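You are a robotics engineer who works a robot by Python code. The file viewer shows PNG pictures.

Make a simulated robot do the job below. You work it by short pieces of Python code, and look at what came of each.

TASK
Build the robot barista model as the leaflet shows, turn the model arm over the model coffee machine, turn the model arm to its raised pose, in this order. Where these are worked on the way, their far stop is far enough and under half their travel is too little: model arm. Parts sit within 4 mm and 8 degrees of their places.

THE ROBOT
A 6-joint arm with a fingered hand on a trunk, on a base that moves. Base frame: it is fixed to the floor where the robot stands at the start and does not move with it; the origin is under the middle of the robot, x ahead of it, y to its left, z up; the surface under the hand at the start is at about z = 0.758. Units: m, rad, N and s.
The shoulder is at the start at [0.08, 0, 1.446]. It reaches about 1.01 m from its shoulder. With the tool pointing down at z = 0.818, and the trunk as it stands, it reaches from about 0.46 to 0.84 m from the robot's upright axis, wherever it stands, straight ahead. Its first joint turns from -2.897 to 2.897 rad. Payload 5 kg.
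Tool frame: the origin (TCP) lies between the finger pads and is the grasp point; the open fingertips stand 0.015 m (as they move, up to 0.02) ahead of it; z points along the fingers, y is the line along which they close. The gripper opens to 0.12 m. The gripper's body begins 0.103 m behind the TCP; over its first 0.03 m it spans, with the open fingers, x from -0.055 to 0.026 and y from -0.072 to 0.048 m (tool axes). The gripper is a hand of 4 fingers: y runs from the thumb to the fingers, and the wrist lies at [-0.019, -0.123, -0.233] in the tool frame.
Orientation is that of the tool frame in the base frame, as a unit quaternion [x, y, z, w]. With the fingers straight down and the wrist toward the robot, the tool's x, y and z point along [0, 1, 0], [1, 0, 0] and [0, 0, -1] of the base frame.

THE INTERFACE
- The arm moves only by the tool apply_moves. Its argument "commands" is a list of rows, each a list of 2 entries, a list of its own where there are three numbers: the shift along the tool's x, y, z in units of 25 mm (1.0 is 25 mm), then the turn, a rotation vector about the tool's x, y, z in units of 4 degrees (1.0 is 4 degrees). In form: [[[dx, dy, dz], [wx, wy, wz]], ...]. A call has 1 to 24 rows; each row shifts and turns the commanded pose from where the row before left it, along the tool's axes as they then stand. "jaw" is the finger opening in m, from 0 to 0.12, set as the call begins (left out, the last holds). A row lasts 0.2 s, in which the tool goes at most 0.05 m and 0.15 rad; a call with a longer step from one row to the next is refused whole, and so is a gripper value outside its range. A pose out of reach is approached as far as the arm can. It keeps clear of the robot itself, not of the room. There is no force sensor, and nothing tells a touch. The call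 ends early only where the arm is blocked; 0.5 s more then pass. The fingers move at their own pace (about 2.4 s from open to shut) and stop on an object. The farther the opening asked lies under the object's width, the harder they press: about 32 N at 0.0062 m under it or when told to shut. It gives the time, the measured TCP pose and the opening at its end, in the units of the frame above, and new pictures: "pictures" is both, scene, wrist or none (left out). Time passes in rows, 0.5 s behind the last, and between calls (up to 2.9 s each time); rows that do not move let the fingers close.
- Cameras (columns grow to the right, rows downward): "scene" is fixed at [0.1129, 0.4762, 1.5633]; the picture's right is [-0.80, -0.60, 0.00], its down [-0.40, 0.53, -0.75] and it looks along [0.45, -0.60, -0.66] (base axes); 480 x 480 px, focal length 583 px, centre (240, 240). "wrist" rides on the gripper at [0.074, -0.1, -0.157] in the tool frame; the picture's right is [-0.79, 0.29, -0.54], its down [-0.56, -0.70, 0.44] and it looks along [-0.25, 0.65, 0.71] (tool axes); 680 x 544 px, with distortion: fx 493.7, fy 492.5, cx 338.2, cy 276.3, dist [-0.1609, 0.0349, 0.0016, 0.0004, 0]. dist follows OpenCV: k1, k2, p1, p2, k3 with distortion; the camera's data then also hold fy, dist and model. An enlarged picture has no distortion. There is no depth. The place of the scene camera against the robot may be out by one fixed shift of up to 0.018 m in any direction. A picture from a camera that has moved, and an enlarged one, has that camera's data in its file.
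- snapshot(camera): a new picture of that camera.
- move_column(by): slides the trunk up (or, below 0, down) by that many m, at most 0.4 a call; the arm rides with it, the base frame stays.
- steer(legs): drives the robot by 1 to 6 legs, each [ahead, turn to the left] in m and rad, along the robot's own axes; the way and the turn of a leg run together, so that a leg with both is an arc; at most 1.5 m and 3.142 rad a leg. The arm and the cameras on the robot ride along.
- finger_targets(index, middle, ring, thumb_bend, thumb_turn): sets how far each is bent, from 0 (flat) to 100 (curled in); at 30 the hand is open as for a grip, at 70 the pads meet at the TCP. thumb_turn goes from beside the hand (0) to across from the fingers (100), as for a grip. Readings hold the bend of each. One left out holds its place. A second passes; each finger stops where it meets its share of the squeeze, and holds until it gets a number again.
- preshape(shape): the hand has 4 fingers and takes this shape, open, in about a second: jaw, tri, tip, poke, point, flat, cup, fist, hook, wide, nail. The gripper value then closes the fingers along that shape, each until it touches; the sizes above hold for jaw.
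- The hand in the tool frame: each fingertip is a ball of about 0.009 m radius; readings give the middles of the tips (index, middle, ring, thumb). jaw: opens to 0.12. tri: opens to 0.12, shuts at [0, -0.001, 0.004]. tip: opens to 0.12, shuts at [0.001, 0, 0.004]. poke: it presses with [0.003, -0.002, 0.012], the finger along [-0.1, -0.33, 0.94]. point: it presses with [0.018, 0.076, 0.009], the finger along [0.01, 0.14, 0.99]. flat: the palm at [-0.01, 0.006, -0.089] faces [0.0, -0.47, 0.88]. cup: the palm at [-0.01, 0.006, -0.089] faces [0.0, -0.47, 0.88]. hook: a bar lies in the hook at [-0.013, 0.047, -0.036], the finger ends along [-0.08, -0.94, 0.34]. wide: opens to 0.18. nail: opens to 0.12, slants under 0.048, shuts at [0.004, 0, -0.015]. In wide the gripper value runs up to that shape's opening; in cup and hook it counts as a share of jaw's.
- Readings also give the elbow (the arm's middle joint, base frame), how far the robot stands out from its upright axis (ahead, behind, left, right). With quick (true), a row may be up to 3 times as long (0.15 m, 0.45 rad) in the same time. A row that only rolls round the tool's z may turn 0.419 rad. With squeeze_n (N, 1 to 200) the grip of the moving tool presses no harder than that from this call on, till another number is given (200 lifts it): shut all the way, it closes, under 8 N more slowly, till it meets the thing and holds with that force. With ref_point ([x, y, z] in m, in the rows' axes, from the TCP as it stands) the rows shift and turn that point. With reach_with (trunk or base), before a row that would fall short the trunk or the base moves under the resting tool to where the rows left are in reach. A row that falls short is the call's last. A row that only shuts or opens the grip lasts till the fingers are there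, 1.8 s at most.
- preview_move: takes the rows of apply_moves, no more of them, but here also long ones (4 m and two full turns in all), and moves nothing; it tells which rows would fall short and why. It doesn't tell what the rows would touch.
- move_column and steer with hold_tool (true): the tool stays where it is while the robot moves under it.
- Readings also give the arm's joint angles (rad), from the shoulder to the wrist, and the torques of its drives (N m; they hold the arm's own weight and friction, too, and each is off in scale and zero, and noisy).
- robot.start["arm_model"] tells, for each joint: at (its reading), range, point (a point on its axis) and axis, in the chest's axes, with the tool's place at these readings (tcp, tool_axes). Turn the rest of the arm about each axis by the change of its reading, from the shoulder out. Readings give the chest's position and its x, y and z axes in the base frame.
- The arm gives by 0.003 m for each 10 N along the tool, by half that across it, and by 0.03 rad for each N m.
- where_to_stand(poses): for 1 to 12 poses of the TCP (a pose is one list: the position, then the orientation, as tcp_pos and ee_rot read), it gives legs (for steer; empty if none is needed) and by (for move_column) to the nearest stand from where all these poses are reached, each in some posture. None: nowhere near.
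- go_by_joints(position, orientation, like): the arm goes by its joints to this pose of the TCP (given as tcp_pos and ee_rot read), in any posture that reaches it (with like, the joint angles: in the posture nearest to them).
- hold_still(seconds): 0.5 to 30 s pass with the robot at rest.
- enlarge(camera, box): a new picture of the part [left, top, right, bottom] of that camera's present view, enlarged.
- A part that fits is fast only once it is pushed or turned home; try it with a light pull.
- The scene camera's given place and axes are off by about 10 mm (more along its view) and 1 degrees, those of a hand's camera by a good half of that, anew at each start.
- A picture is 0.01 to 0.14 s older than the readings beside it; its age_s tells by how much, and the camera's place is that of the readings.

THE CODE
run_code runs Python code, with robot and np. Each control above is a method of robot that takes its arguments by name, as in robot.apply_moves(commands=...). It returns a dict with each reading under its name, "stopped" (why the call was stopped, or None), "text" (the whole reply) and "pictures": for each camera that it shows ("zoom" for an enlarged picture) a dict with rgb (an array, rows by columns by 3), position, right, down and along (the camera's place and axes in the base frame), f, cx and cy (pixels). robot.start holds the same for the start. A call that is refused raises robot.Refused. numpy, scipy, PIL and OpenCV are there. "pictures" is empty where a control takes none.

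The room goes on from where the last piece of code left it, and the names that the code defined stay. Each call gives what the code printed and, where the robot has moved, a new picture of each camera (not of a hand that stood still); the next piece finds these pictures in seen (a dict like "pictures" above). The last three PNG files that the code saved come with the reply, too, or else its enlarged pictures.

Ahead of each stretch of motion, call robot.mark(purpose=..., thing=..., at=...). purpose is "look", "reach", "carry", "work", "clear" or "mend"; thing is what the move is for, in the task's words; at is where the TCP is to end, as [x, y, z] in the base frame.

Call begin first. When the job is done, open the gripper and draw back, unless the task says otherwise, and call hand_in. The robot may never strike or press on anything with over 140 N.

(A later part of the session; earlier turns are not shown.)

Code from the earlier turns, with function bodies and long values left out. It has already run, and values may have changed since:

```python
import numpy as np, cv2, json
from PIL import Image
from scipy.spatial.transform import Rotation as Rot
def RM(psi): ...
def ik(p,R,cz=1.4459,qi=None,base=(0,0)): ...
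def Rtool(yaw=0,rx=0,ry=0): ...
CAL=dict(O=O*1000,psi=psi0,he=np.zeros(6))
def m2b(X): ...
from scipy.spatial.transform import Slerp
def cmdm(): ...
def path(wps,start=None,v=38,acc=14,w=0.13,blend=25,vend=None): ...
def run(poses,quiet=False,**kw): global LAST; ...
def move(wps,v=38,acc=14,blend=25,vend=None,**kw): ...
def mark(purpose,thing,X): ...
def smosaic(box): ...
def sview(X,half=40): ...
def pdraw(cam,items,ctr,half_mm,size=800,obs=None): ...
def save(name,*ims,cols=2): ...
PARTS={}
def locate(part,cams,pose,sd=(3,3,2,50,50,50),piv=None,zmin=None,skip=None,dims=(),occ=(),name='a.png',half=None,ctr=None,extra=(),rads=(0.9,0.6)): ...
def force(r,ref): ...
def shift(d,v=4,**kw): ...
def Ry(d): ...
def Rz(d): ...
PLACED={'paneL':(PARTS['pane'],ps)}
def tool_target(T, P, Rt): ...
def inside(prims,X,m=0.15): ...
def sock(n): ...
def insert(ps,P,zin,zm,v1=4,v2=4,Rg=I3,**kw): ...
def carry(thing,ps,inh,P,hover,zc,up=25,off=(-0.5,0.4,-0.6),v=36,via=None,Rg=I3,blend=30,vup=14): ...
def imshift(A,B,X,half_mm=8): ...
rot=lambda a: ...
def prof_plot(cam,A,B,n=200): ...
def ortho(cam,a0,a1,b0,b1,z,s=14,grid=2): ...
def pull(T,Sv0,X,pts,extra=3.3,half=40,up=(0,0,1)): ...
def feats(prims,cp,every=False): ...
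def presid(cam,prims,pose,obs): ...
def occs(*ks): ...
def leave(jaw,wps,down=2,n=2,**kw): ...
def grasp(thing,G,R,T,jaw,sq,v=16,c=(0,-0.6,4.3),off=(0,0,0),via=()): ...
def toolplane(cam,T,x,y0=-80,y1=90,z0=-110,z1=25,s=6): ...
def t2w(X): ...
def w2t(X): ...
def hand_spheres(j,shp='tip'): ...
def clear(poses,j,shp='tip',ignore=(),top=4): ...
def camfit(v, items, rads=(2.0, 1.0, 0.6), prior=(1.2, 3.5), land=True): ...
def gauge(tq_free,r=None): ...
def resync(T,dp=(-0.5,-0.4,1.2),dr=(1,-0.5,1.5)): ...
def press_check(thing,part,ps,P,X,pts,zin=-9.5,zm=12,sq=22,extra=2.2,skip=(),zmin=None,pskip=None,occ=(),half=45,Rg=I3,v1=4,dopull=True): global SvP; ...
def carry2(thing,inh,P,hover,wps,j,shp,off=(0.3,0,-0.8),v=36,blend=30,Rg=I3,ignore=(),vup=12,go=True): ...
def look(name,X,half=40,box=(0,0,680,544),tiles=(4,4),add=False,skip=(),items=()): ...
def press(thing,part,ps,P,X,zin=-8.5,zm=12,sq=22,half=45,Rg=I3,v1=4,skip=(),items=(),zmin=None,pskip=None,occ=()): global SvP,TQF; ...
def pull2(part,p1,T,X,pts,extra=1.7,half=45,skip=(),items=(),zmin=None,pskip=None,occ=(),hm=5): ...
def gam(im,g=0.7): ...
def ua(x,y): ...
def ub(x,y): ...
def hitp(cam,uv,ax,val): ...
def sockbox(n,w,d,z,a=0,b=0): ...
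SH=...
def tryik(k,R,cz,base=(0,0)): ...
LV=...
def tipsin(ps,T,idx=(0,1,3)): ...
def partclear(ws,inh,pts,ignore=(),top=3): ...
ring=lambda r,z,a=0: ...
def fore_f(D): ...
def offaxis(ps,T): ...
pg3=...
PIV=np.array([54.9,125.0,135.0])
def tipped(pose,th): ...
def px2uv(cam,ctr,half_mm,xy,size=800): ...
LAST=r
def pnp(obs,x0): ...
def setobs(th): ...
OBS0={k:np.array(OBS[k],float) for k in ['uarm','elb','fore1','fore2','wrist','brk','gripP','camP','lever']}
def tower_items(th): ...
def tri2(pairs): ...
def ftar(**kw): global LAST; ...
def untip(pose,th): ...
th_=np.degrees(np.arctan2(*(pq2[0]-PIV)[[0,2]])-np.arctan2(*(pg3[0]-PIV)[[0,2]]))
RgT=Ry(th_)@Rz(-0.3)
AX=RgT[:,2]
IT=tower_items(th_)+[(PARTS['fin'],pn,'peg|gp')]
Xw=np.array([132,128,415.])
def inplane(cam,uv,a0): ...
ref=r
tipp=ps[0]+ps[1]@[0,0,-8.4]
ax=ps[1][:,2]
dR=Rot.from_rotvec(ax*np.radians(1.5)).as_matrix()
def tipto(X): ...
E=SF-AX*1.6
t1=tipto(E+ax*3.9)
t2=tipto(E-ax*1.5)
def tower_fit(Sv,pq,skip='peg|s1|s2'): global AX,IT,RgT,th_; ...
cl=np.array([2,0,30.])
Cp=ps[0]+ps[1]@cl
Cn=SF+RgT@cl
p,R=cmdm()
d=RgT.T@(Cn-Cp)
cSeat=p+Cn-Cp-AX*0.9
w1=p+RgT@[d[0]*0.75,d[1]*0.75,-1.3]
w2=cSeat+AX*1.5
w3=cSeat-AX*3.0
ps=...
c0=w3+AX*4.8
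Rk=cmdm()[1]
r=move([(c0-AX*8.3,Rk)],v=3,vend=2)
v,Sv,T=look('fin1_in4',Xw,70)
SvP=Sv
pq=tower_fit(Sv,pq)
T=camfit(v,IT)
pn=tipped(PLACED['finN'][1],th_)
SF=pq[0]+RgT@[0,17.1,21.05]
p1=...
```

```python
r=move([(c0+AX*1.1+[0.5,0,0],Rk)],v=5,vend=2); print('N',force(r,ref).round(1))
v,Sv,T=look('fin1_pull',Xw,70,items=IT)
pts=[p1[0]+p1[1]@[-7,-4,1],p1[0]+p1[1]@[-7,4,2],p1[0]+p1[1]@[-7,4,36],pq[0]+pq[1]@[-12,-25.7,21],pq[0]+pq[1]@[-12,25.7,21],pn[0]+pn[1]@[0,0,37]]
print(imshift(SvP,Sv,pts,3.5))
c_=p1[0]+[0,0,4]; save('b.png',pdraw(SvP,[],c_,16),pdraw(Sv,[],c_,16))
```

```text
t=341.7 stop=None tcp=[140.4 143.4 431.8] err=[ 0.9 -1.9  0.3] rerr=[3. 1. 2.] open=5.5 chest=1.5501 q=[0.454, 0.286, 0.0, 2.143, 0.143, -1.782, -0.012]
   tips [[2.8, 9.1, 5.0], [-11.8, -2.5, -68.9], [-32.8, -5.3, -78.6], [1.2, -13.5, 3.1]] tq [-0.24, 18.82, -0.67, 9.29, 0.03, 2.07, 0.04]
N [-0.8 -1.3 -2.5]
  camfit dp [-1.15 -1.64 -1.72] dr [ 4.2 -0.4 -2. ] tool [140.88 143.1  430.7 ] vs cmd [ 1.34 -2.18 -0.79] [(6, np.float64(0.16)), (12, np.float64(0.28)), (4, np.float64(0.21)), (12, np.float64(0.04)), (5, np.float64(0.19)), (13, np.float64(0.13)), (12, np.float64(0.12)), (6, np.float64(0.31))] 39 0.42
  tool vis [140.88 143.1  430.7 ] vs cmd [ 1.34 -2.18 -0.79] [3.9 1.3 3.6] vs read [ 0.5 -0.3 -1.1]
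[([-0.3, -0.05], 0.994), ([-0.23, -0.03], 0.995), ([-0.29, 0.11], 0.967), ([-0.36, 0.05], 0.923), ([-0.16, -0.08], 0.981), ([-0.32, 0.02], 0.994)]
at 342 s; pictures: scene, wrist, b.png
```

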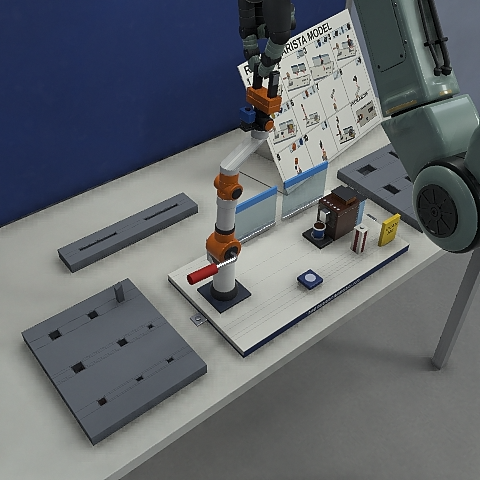

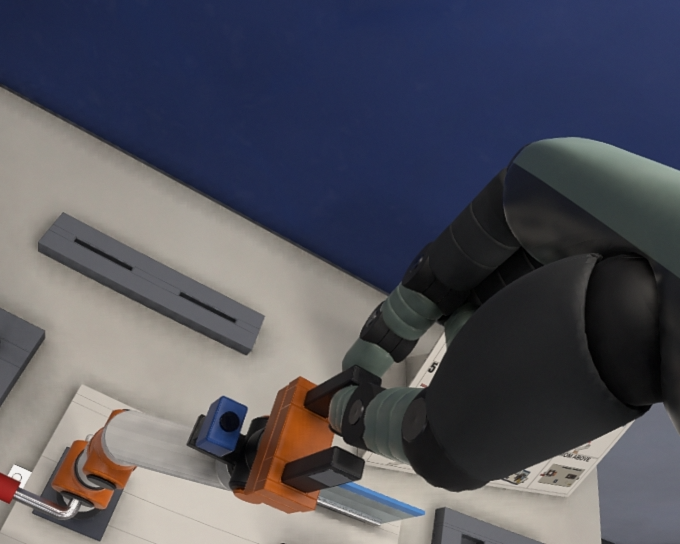

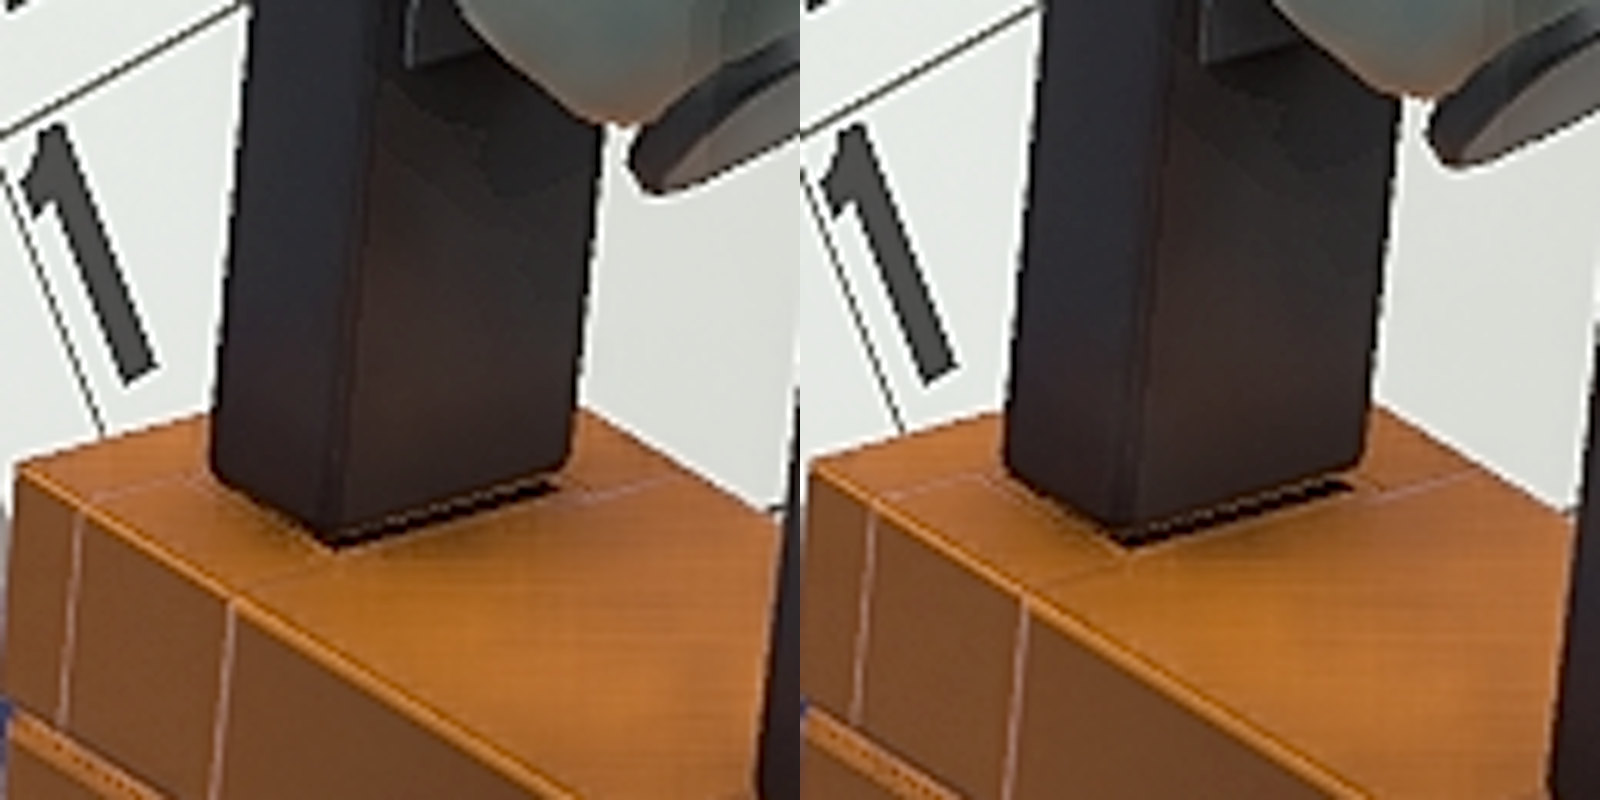

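```python
print(LAST['bend']); mark('clear','black finger',cmdm()[0]+AX*30)
r=shift(-AX*1.2,v=5)
r=ftar(index=60,thumb_bend=66.7)
SvQ=Sv
v,Sv,T=look('fin1_rel',Xw,70,items=IT); print(imshift(SvQ,Sv,pts,3.5))
pq=tower_fit(Sv,pq); T=camfit(v,IT); pn=tipped(PLACED['finN'][1],th_); SF=pq[0]+RgT@[0,17.1,21.05]
p2=locate(PARTS['fin'],[Sv,v['cam']],(SF+AX*0.4,RgT),sd=(0.5,0.5,1,20,20,20),skip='peg',name=None,occ=[(PARTS['fin'],pn)]); print(tipsin(p2,T,(0,3)),(RgT.T@(p2[0]-SF)).round(2))
pn2=locate(PARTS['fin'],[Sv,v['cam']],pn,sd=(0.5,0.5,1,20,20,20),skip='peg',name=None)
save('a.png',*[pdraw(c,[],SF+[2,-17,28],28) for c in (Sv,v['cam'])])
```

```text
[69.0, 100.0, 100.0, 67.0, 100.0]
t=342.0 stop=None tcp=[140.5 143.4 431.7] err=[ 1.1 -1.9  1.4] rerr=[4. 3. 2.] open=5.5 chest=1.5503 q=[0.454, 0.286, 0.0, 2.142, 0.143, -1.778, -0.012]
   tips [[2.8, 9.1, 5.0], [-11.8, -2.5, -68.9], [-32.8, -5.3, -78.6], [1.2, -13.5, 3.1]] tq [0.35, 18.62, -0.46, 8.27, 0.05, 1.87, 0.14]
t=343.3 stop=None tcp=[140.8 144.5 431.8] err=[ 1.3 -0.8  1.5] rerr=[4. 3. 2.] open=17.1 chest=1.5492 q=[0.454, 0.288, 0.0, 2.142, 0.143, -1.782, -0.012]
   tips [[2.7, 17.5, 5.1], [-11.8, -2.5, -68.9], [-32.8, -5.3, -78.6], [0.7, -15.3, 3.6]] tq [0.06, 17.27, 0.42, 8.39, 0.13, 1.43, 0.0]
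   bend [65.0, 100.0, 100.0, 66.0, 100.0] None
  camfit dp [-0.91 -0.51 -0.73] dr [ 1.9 -1.2 -1. ] tool [140.75 143.32 431.91] vs cmd [ 1.31 -1.97  1.61] [(8, np.float64(0.2)), (13, np.float64(0.17)), (4, np.float64(0.18)), (11, np.float64(0.07)), (4, np.float64(0.13)), (14, np.float64(0.14)), (12, np.float64(0.09)), (6, np.float64(0.21))] 39 0.31
  tool vis [140.75 143.32 431.91] vs cmd [ 1.31 -1.97  1.61] [3.6 0.8 3.2] vs read [-0.  -1.2  0.1]
[([0.4, 0.01], 0.982), ([0.3, 0.0], 0.996), ([-0.26, 0.49], 0.899), ([0.33, 0.1], 0.912), ([0.17, 0.15], 0.995), ([1.33, -0.03], 0.969)]
  search [-0.1 -0.1  0.1  3.1 -0.6  1.6] score 0.5
  n 9 med mm 0.04 bad {}
  pose [132.64 125.16 376.1 ] rot deg [ 0.24  4.41 -0.43] sd [0.35 0.38 0.29] [0.17 0.23 0.18] {}
  tip 5.33
  camfit dp [-1.02 -0.49 -0.78] dr [ 1.9 -1.3 -1. ] tool [140.67 143.34 431.87] vs cmd [ 1.24 -1.95  1.57] [(8, np.float64(0.18)), (12, np.float64(0.14)), (3, np.float64(0.13)), (11, np.float64(0.07)), (4, np.float64(0.13)), (14, np.float64(0.14)), (12, np.float64(0.09)), (6, np.float64(0.21))] 39 0.31
  search [-0.1 -0.2 -0.4 -5.1  4.6 12. ] score 0.31
  n 7 med mm 0.34 bad {'gpV.fl': 0.4, 'bodyT.b': -0.4, 'bodyB.f': -0.5}
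  n 7 med mm 0.04 bad {}
  pose [134.52 141.49 397.53] rot deg [-0.67  5.41  0.06] sd [0.13 0.14 0.21] [0.21 0.25 0.59] {}
[[1.7, 19.2, 30.2], [1.0, -13.7, 30.8]] [-0.2  -0.77  0.46]
  search [-0.8 -0.3  0.3  2.7 -0.8 -5.9] score 0.56
  n 10 med mm 0.17 bad {'gpV.fr': -0.5}
  n 10 med mm 0.09 bad {'bodyB.l': 0.6}
  pose [133.4  107.14 398.21] rot deg [-0.57  6.24 -0.84] sd [0.16 0.08 0.11] [0.16 0.31 0.42] {}
at 343 s; pictures: scene, wrist, a.png
```

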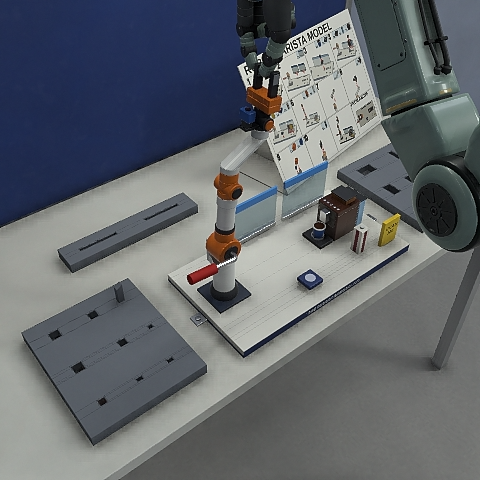

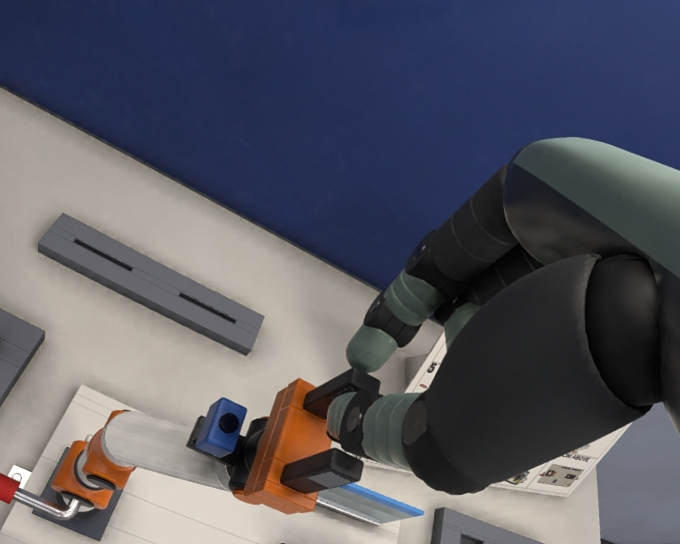

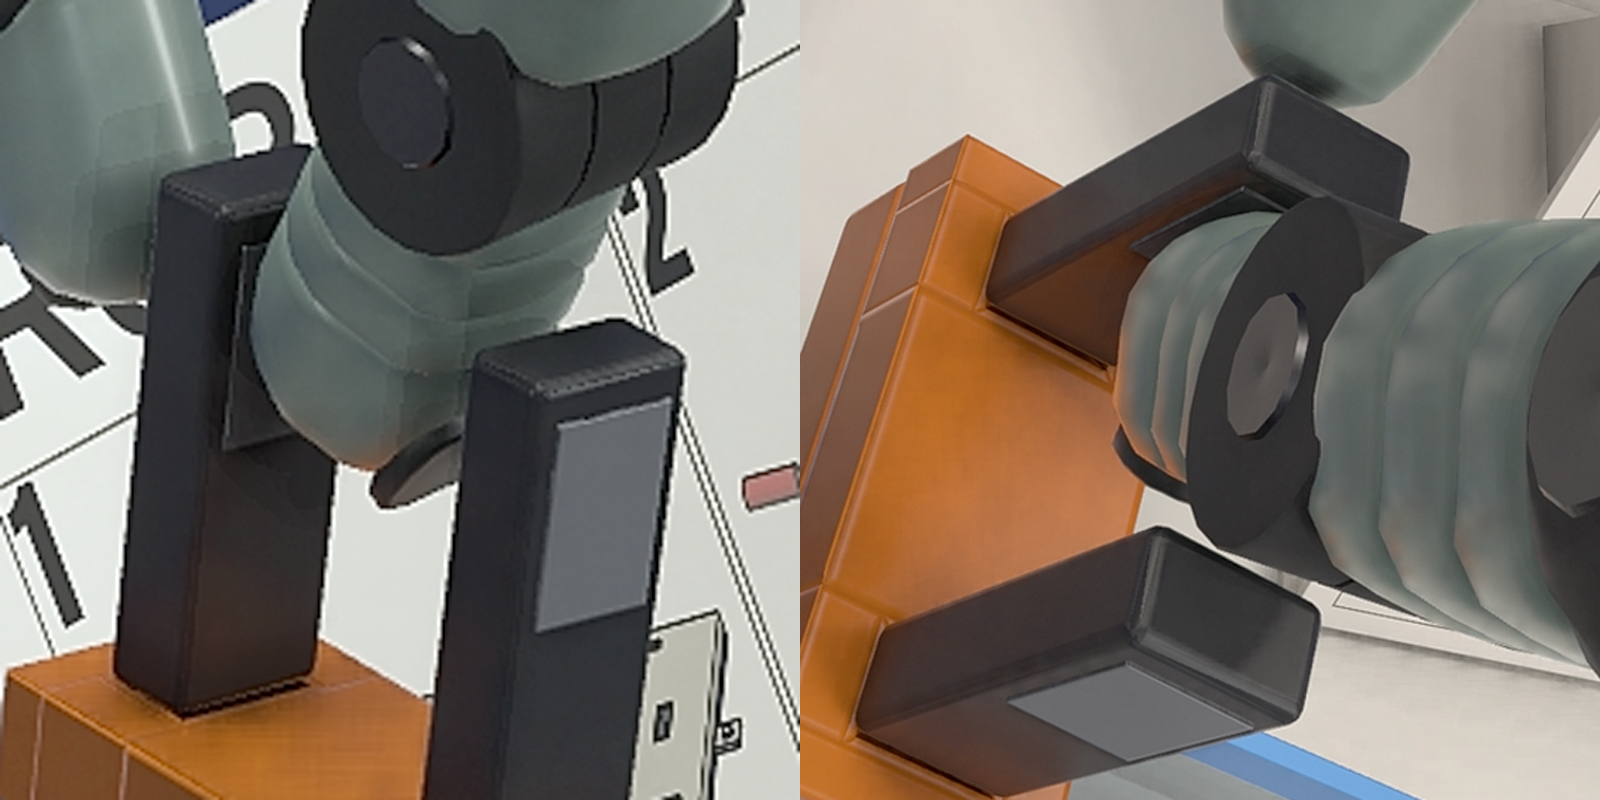

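```python
print(imshift(SvQ,Sv,[pn[0]+pn[1]@[0,-4,27],pn[0]+pn[1]@[7,-4,36],pq[0]+pq[1]@[12,-25.7,21]],3))
PLACED['finF']=(PARTS['fin'],untip(p2,th_)); OBS0['finF']=np.array([102.8,116.8,137,146,403.4,441.4]); setobs(th_)
print(LV,SH)
Sall=smosaic([170,140,430,330])
for k in ['paneL','paneR','drip','cup','mach','hop','tank','milk','menu','pad']:
    print(k,PLACED[k][1][0].round(1))
Image.fromarray(pdraw(Sall,[PLACED[k] for k in ['paneL','paneR','drip','cup','mach','hop','tank','milk','menu','pad']],np.array([300,125,55.]),150,size=1200)).save('a.png')
save('b.png',pdraw(Sall,[(PARTS['lev'],(LV[0],Ry(th_)@LV[1]))],np.array([20,100,140.]),85),pdraw(Sall,[],np.array([335,110,60.]),80))
```

```text
[None, ([0.32, 0.05], 0.956), ([0.2, -0.05], 0.988)]
(array([ 54.8969,  88.0616, 134.9843]), array([[ 0.9999,  0.0016,  0.0131],
       [-0.0016,  1.    , -0.    ],
       [-0.0131, -0.    ,  0.9999]])) (array([ 54.8952, 125.208 , 172.6111]), array([[ 1.    ,  0.0035,  0.0041],
       [-0.0035,  1.    , -0.0001],
       [-0.0041,  0.0001,  1.    ]]))
paneL [195.  213.5  18.2]
paneR [335.  213.4  18.3]
drip [292.8 125.2  17.8]
cup [292.8 124.3  26.6]
mach [343.8 125.2  17.7]
hop [353.5 125.2  94. ]
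tank [386.8 125.2  17.7]
milk [334.9  53.3  18.4]
menu [396.8  33.3  18.1]
pad [195.   45.2  17.7]
at 343 s; pictures: a.png, b.png
```

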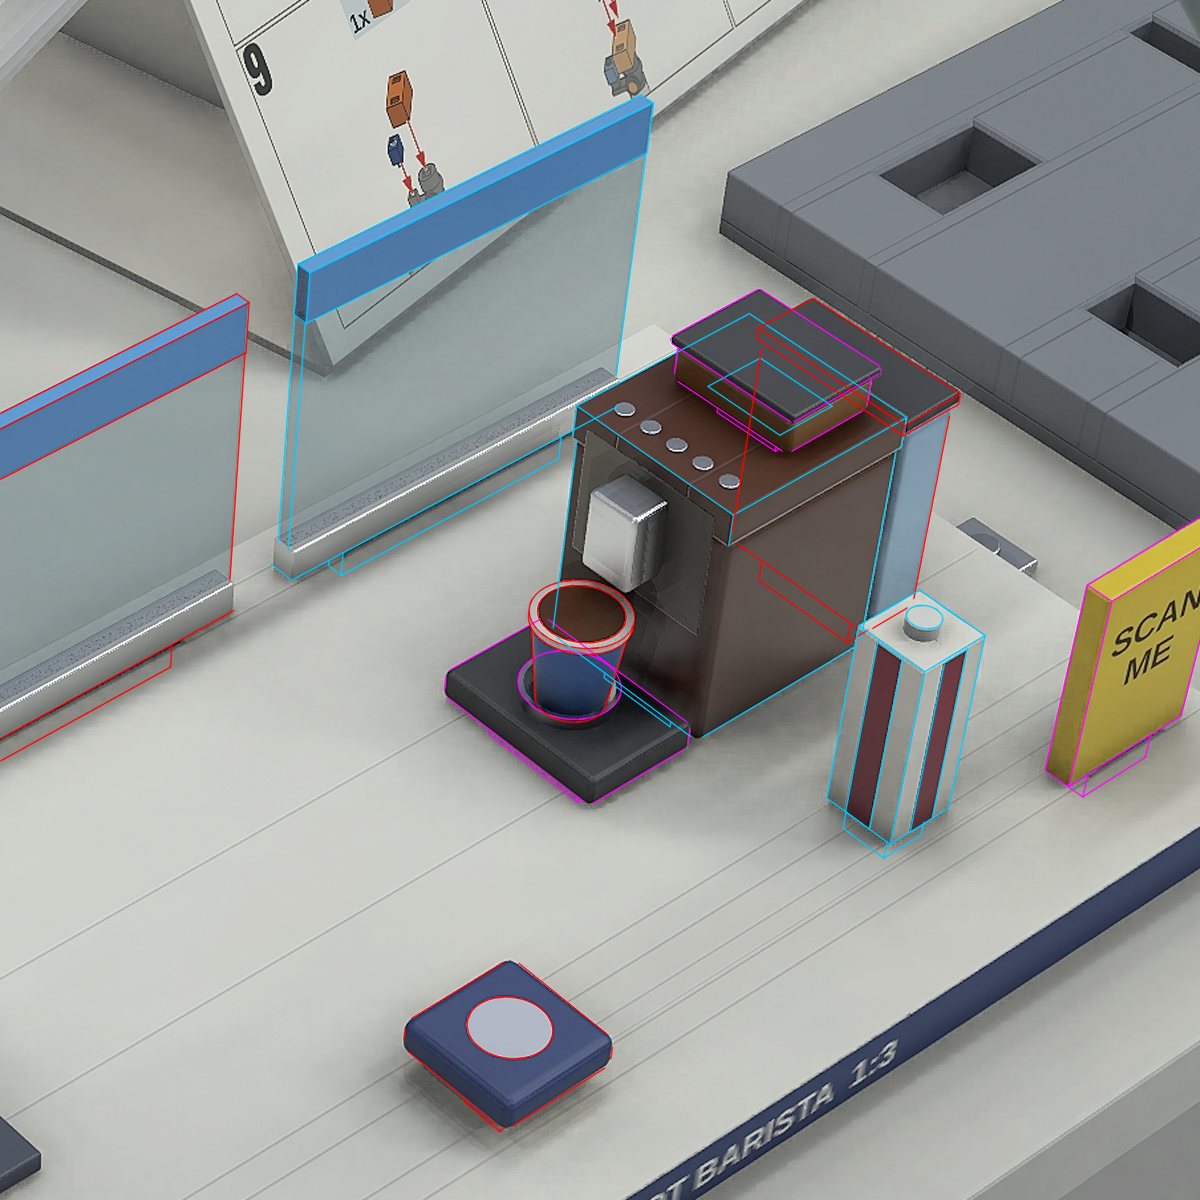

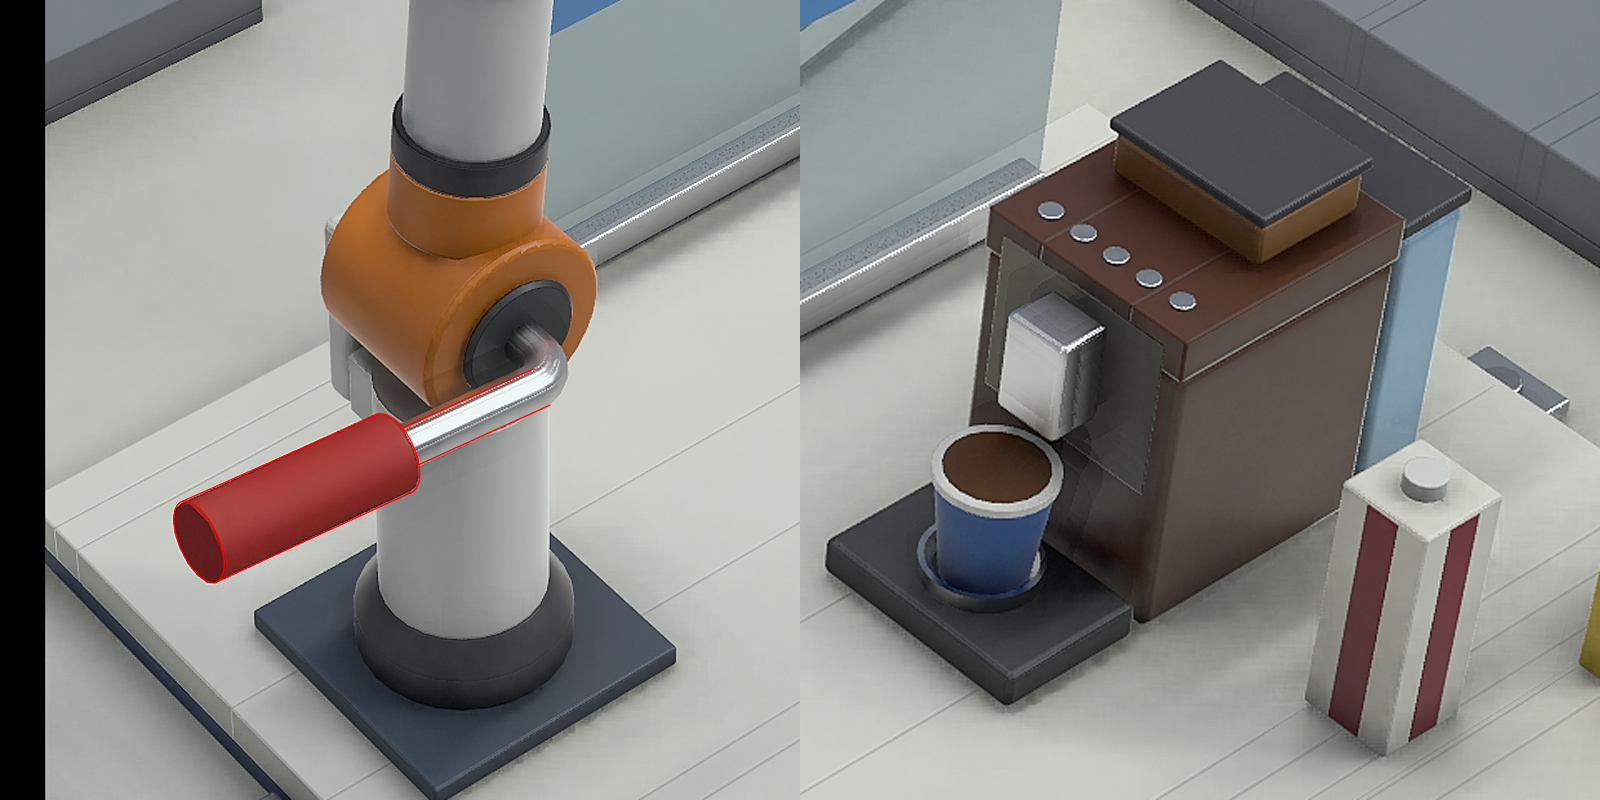

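```python
PL=np.array([54.9,88.06,135.0]); RL=77.0; CL=np.array([1.5,-1.7,4.2]); LAM=-24
def levpose(th,lam=None):
    ph=th+0.75; R_=Ry(ph+(LAM if lam is None else lam))@Rtool(0,-2.5); return PL+Ry(ph)@[-RL,0,0]-R_@CL,R_
p,R=cmdm(); pt,Rt=levpose(th_); up=-Rt[:,2]; Rm_=Slerp([0,1],Rot.from_matrix([R,Rt]))
wps=[(p+AX*36+[0,-2,0],R,10),(np.array([70,122,478.]),Rm_(0.3).as_matrix()),(np.array([-35,96,400.]),Rm_(0.9).as_matrix()),(pt+up*110,Rt),(pt+up*40,Rt,22)]
ws=path(wps,v=40,blend=36); print(len(ws)); clear(ws[2:],17,'tip',top=6); print(np.array([w_[0] for w_ in ws]).round(0).tolist())
qn=np.array(LAST['joint angles'])
for th in (5,20,40,60,75,90,0,-3):
    setobs(th); w_=levpose(th); o=ik(m2b(w_[0]),RM(CAL['psi'])@w_[1],1.55,qn); qn=o[0]; print(th,w_[0].round(0),np.round(o[0],2),round(o[1],4)); clear([w_],30 if th<6 else 16,'tip',ignore=('lever',),top=4)
setobs(th_)
```

```text
18
  clearance [('finF', (18.0, 'index', 0)), ('finN', (18.6, 'thumb', 0)), ('lever', (20.4, 'index', 15)), ('uarm', (45.9, 'ring', 15)), ('elb', (50.7, 'palm', 15)), ('gripP', (52.4, 'index', 0))] rows 16
[[140.0, 145.0, 440.0], [141.0, 144.0, 450.0], [137.0, 142.0, 464.0], [119.0, 136.0, 470.0], [92.0, 128.0, 474.0], [65.0, 121.0, 470.0], [41.0, 115.0, 456.0], [12.0, 108.0, 435.0], [-13.0, 101.0, 416.0], [-31.0, 97.0, 394.0], [-40.0, 93.0, 367.0], [-44.0, 91.0, 332.0], [-49.0, 88.0, 295.0], [-52.0, 86.0, 267.0], [-50.0, 86.0, 241.0], [-44.0, 86.0, 217.0], [-37.0, 87.0, 197.0], [-34.0, 88.0, 186.0]]
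5 [-22.  90. 147.] [-0.2  -0.01  0.    1.6  -0.59 -1.1   0.48] 0.0
  clearance [('column', (32.1, 'ring', 0)), ('uarm', (32.3, 'palm', 0)), ('elb', (38.4, 'palm', 0)), ('fore1', (54.1, 'palm', 0))] rows 1
20 [-16.  90. 167.] [-0.03 -0.07  0.    1.74 -0.26 -1.02  0.33] 0.0
  clearance [('uarm', (15.7, 'palm', 0)), ('column', (31.6, 'ring', 0)), ('elb', (36.4, 'palm', 0)), ('fore1', (54.8, 'palm', 0))] rows 1
40 [ -1.  90. 189.] [ 0.24 -0.11  0.    1.79  0.26 -0.99  0.06] 0.0
  clearance [('uarm', (7.1, 'ring', 0)), ('elb', (26.1, 'palm', 0)), ('column', (26.6, 'index', 0)), ('fore1', (50.4, 'palm', 0))] rows 1
60 [ 21.  90. 205.] [ 0.5  -0.08  0.    1.69  0.76 -1.07 -0.2 ] 0.0
  clearance [('uarm', (6.1, 'ring', 0)), ('elb', (22.0, 'palm', 0)), ('column', (22.8, 'index', 0)), ('fore1', (46.9, 'palm', 0))] rows 1
75 [ 40.  90. 211.] [ 0.65 -0.02  0.    1.51  1.06 -1.17 -0.33] 0.0
  clearance [('uarm', (22.0, 'ring', 0)), ('column', (27.6, 'index', 0)), ('elb', (27.6, 'palm', 0)), ('fore1', (49.0, 'palm', 0))] rows 1
90 [ 60.  90. 212.] [ 0.76  0.07  0.    1.25  1.31 -1.29 -0.45] 0.0
  clearance [('column', (30.0, 'index', 0)), ('uarm', (36.0, 'ring', 0)), ('elb', (38.4, 'palm', 0)), ('fore1', (55.2, 'palm', 0))] rows 1
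0 [-22.  90. 141.] [-0.24  0.01  0.    1.54 -0.68 -1.13  0.52] 0.0
  clearance [('column', (33.7, 'ring', 0)), ('uarm', (36.0, 'ring', 0)), ('elb', (38.4, 'palm', 0)), ('fore1', (55.2, 'palm', 0))] rows 1
-3 [-23.  90. 136.] [-0.27  0.03  0.    1.49 -0.74 -1.15  0.54] 0.0
  clearance [('uarm', (33.5, 'ring', 0)), ('column', (34.9, 'ring', 0)), ('elb', (36.1, 'palm', 0)), ('fore1', (53.7, 'palm', 0))] rows 1
at 343 s; pictures: none, as the robot has not moved
```

```python
mark('reach','model arm',pt)
r=run(ws); print(r['bend'])
Xl=np.array([0,95,145.])
v,Sv,T=look('lev_hover',Xl,50)
St=sview(np.array([125,122,400.]),70); pq=tower_fit(St,pq)
for k in ['finN','finF','cam','wrist']:
    want=tipped(PLACED[k][1] if k in('cam','wrist') else (pg3[0]+pg3[1]@[0,-17.1 if k=='finN' else 17.1,21.4],pg3[1]),th_)
    got=locate(PLACED[k][0],[St],want,sd=(0.5,0.5,1,15,15,15),skip='peg|hub|sock|topT|brk',name=None,occ=[(PARTS['grip'],pq)] if k=='wrist' else ()); print(k,(got[0]-want[0]).round(2))
pl=locate(PARTS['lev'],[v['cam']],(LV[0],Ry(th_)@LV[1]),sd=(1,1,1,2,15,15),piv=(-75,0,0),name=None)
print('grip point',(pl[0]+pl[1]@[-RL,0,0]).round(2),'planned',(PL+Ry(th_+0.75)@[-RL,0,0]).round(2))
save('a.png',pdraw(St,[],np.array([128,120,398.]),55),pdraw(v['cam'],[(PARTS['lev'],pl)],Xl,75))
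```

```text
t=347.3 stop=None tcp=[-32.9  88.3 188.7] err=[0.9 0.5 3. ] rerr=[-2.  6.  2.] open=25.6 chest=1.5492 q=[-0.222, -0.01, 0.0, 1.723, -0.56, -1.211, 0.426]
   tips [[7.8, 24.6, 4.6], [-11.8, -2.5, -68.9], [-32.8, -5.3, -78.6], [1.1, -16.3, 2.7]] tq [0.08, 12.5, -0.59, 10.17, -1.1, 1.07, 0.07]
[60.0, 100.0, 100.0, 65.0, 100.0]
lev_hover n 46 med 0.26 bad {} dp [-1.26 -0.13 -1.17] dr [ 1.1 -1.2 -0.2] sd [0.07 0.07 0.09 0.22 0.14 0.17]
  tool vis [-33.38  88.51 188.92] vs cmd [0.47 0.68 3.23] [-1.3  2.9  3.4] vs read [-0.5  0.2  0.3]
  search [ 0.1  0.  -0.1  0.9  2.2 -0.8] score 0.52
  n 9 med mm 0.03 bad {}
  pose [132.72 125.14 376.03] rot deg [ 0.28  4.54 -0.48] sd [0.35 0.38 0.29] [0.17 0.23 0.18] {}
  tip 5.35
  search [-0.5  0.1  0.2 -5.5  2.8 -4.4] score 0.65
  n 10 med mm 0.09 bad {}
  pose [134.02 107.82 397.6 ] rot deg [-0.54  5.91 -0.73] sd [0.34 0.36 0.28] [0.43 0.5  0.62] {}
finN [-0.6   0.04  0.12]
  search [-0.4 -0.1 -0.  -7.9 11.  19.1] score 0.64
  n 10 med mm 0.09 bad {'bodyB.f': -0.6}
  pose [134.39 141.77 397.43] rot deg [-0.8   6.19  0.58] sd [0.33 0.38 0.3 ] [0.55 0.55 0.64] {}
finF [-0.47 -0.2  -0.05]
  search [-0.3  0.2 -0.  -2.3 -4.9 -1.7] score 0.54
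  n 12 med mm 0.06 bad {}
  pose [102.   125.1  363.31] rot deg [0.15 4.77 0.68] sd [0.31 0.37 0.29] [0.57 0.64 0.67] {}
cam [-0.28  0.05 -0.03]
  search [-0.2  0.2 -0.1 -1.4 10.7  4.2] score 0.37
  n 11 med mm 0.09 bad {'armT.l': 0.4}
  pose [128.61 125.42 340.61] rot deg [-0.11  7.43  0.3 ] sd [0.35 0.37 0.39] [0.58 0.44 0.49] {}
wrist [-0.39  0.36 -0.23]
  search [-0.   0.7 -0.5  0.  -8.3  8.8] score 0.54
  n 12 med mm 0.06 bad {}
  pose [ 54.63  89.53 135.31] rot deg [-0.04  5.74  0.68] sd [0.25 0.2  0.31] [0.11 0.15 0.12] {}
grip point [-21.98  88.62 143.01] planned [-21.66  88.06 143.18]
at 347 s; pictures: scene, wrist, a.png
```

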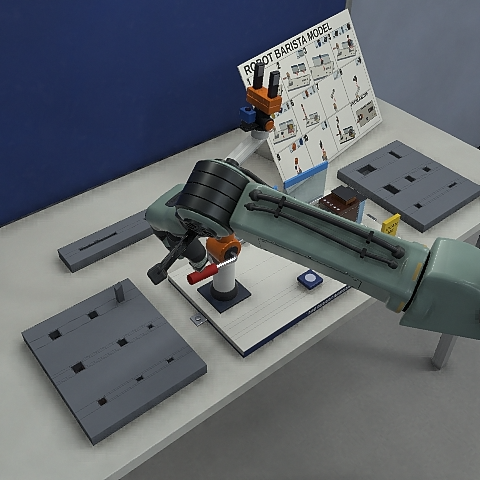

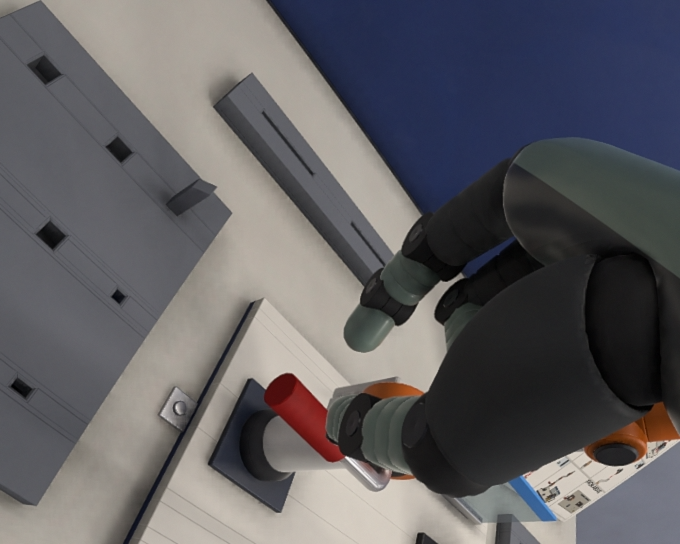

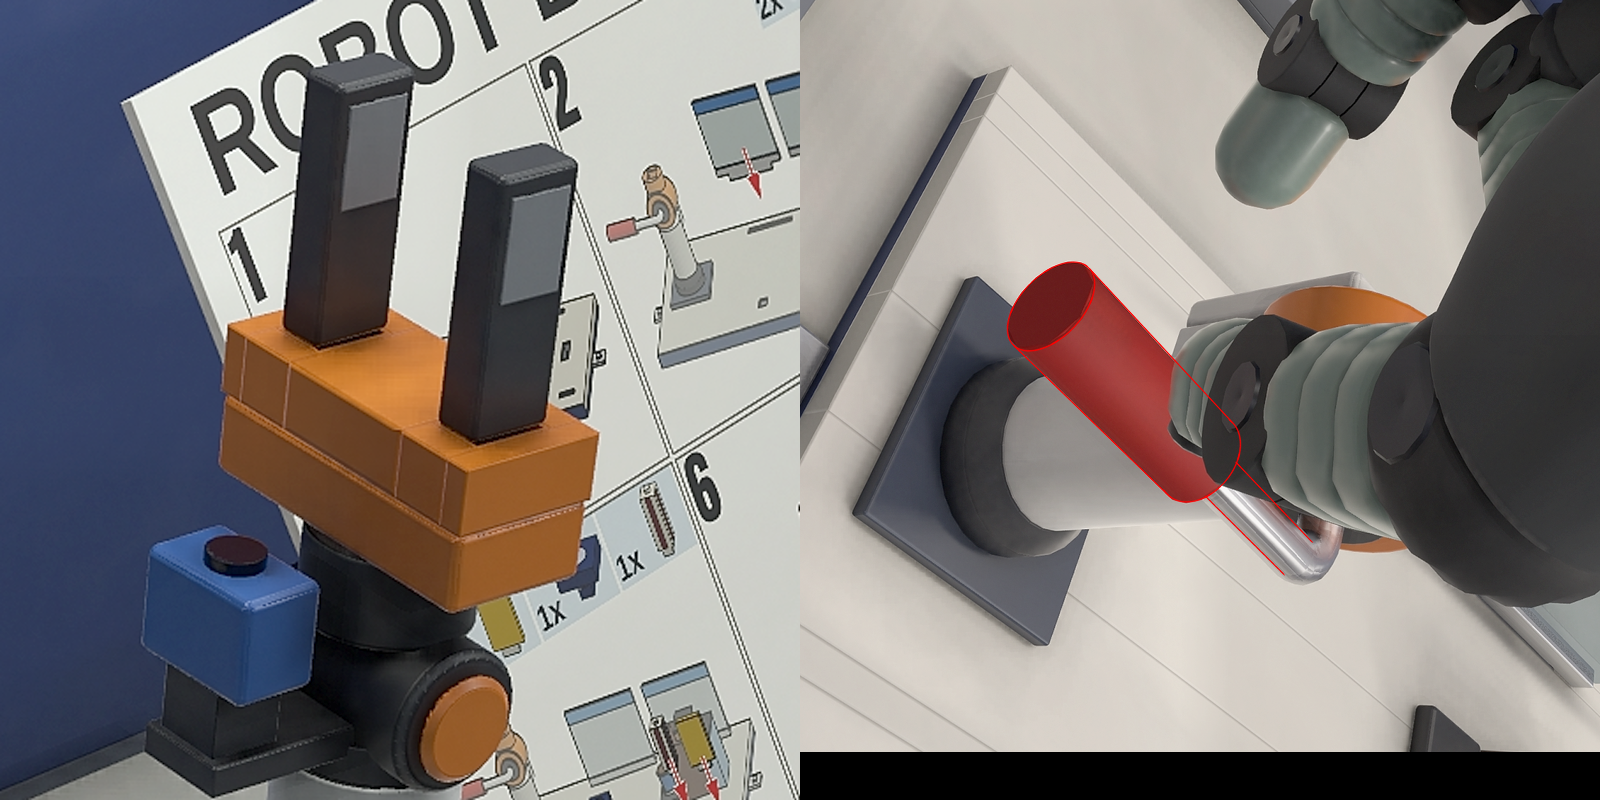

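```python
pt,Rt=levpose(th_); pt=pt+[-0.3,0.4,-0.3]
c_,Rc=tool_target(T,pt,Rt); mark('reach','model arm',c_)
p,R=cmdm()
r=move([(p+(c_-p)*0.3,Rc,7),(c_,Rc,12)],v=12,blend=2,jaw=0.036); print(r['bend'])
v,Sv,T=look('lev_down',Xl,50)
pl=locate(PARTS['lev'],[v['cam'],Sv],pl,sd=(1,1,1,2,15,15),piv=(-75,0,0),name=None)
print('pinch centre in lever',(pl[1].T@(T[0]+T[1]@CL-pl[0])).round(2),tipsin(pl,T,(0,3)))
save('a.png',*[pdraw(c,[(PARTS['lev'],pl)],np.array([-15,88,148.]),50) for c in (Sv,v['cam'])])
```

```text
t=348.7 stop=None tcp=[-22.1  89.1 148.2] err=[ 0.2 -0.2  4. ] rerr=[ 6.  3. -3.] open=37.0 chest=1.5492 q=[-0.201, -0.017, 0.0, 1.604, -0.593, -1.096, 0.492]
   tips [[0.4, 26.7, 5.3], [-10.9, -3.9, -55.8], [-32.7, -8.0, -64.4], [-0.1, -27.8, 3.2]] tq [0.22, 12.02, -0.61, 10.52, -1.16, 1.07, 0.18]
[57.0, 93.0, 95.0, 58.0, 100.0]
lev_down n 47 med 0.32 bad {'rkT.l': 1.9} dp [ 0.35 -0.33 -0.78] dr [ 0.6 -0.  -1. ] sd [0.06 0.06 0.1  0.22 0.13 0.18]
  tool vis [-22.48  89.02 147.42] vs cmd [-0.16 -0.27  3.24] [ 3.7 -0.9 -1.5] vs read [-0.3 -0.  -0.8]
  search [  0.4   0.2  -0.7  -0.1  -0.9 -10.2] score 0.33
  n 10 med mm 0.06 bad {}
  n 10 med mm 0.14 bad {'redB.4': 0.4, 'barS.0': -0.6, 'barS.1': -0.5}
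  pose [ 55.18  89.41 134.44] rot deg [-0.03  5.8   0.33] sd [0.15 0.14 0.16] [0.11 0.11 0.13] {}
pinch centre in lever [-78.23  -1.44   0.53] [[-77.0, 27.0, 1.3], [-77.0, -27.6, 0.9]]
at 349 s; pictures: scene, wrist, a.png
```

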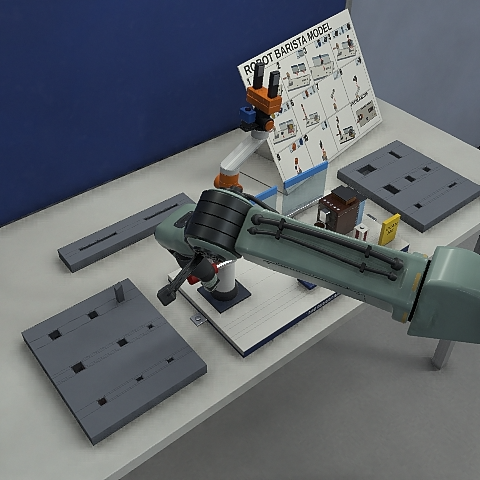

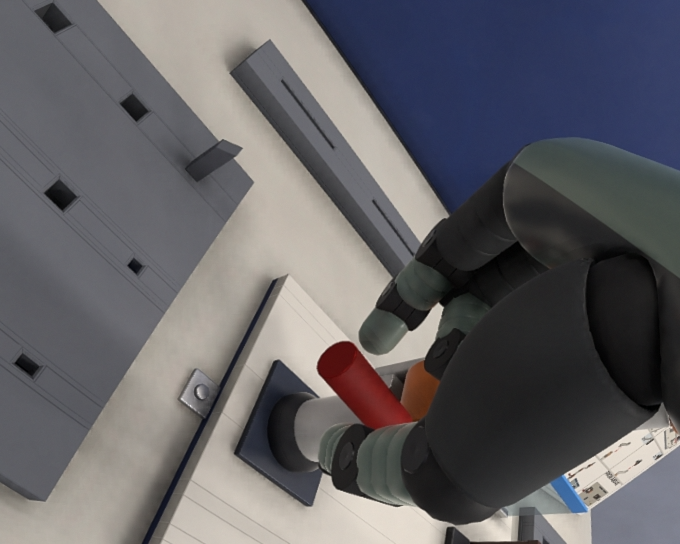

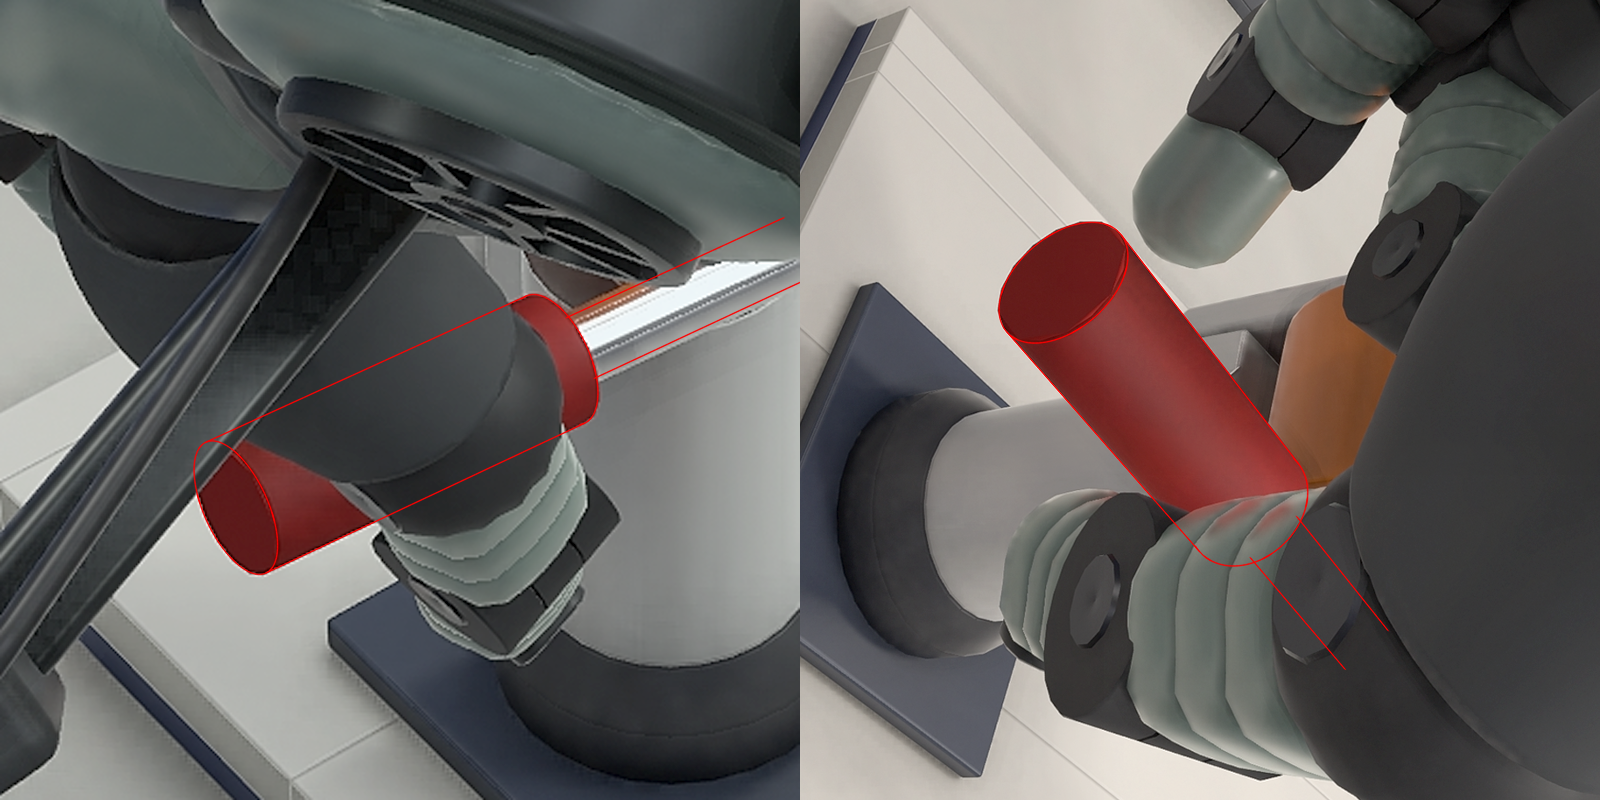

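```python
p,R=cmdm(); ref=LAST
r=run([(p+[0,0.8,-1.8],R)]*4,jaw=0.0,squeeze_n=18); print(r['bend'])
v,Sv,T=look('lev_held',Xl,50)
pl=locate(PARTS['lev'],[v['cam'],Sv],pl,sd=(1,1,1,2,15,15),piv=(-75,0,0),name=None); print(tipsin(pl,T,(0,3)),force(r,ref).round(1))
save('a.png',*[pdraw(c,[(PARTS['lev'],pl)],np.array([-15,88,148.]),50) for c in (Sv,v['cam'])])
```

```text
t=350.0 stop=None tcp=[-23.9  90.  145.5] err=[-1.6 -0.1  3.1] rerr=[ 8.  1. -3.] open=13.1 chest=1.5492 q=[-0.202, -0.014, 0.0, 1.595, -0.597, -1.091, 0.496]
   tips [[1.3, 17.2, 5.3], [-10.9, -3.9, -55.8], [-33.1, -8.0, -65.9], [-0.3, -18.9, 4.3]] tq [-0.1, 10.99, -0.18, 9.44, -1.28, 0.82, -0.04]
[63.0, 93.0, 95.0, 65.0, 100.0]
lev_held n 49 med 0.34 bad {'rkT.l': 1.7} dp [ 0.44  0.54 -1.34] dr [0.  0.4 1.8] sd [0.06 0.05 0.1  0.21 0.13 0.17]
  tool vis [-23.11  89.98 145.52] vs cmd [-0.79 -0.11  3.14] [ 5.7  0.4 -1.7] vs read [ 0.8 -0.1  0. ]
  search [ 0.2  0.3 -0.3 -0.  -3.  -8.8] score 0.28
  n 8 med mm 0.01 bad {}
  n 9 med mm 0.04 bad {'barS.0': -0.4}
  pose [ 55.52  88.84 134.73] rot deg [ 0.    5.26 -0.37] sd [0.19 0.23 0.26] [0.11 0.21 0.18] {}
[[-78.7, 18.1, -1.0], [-77.0, -18.0, -1.2]] [-1.5 -0.4  1.9]
at 350 s; pictures: scene, wrist, a.png
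```

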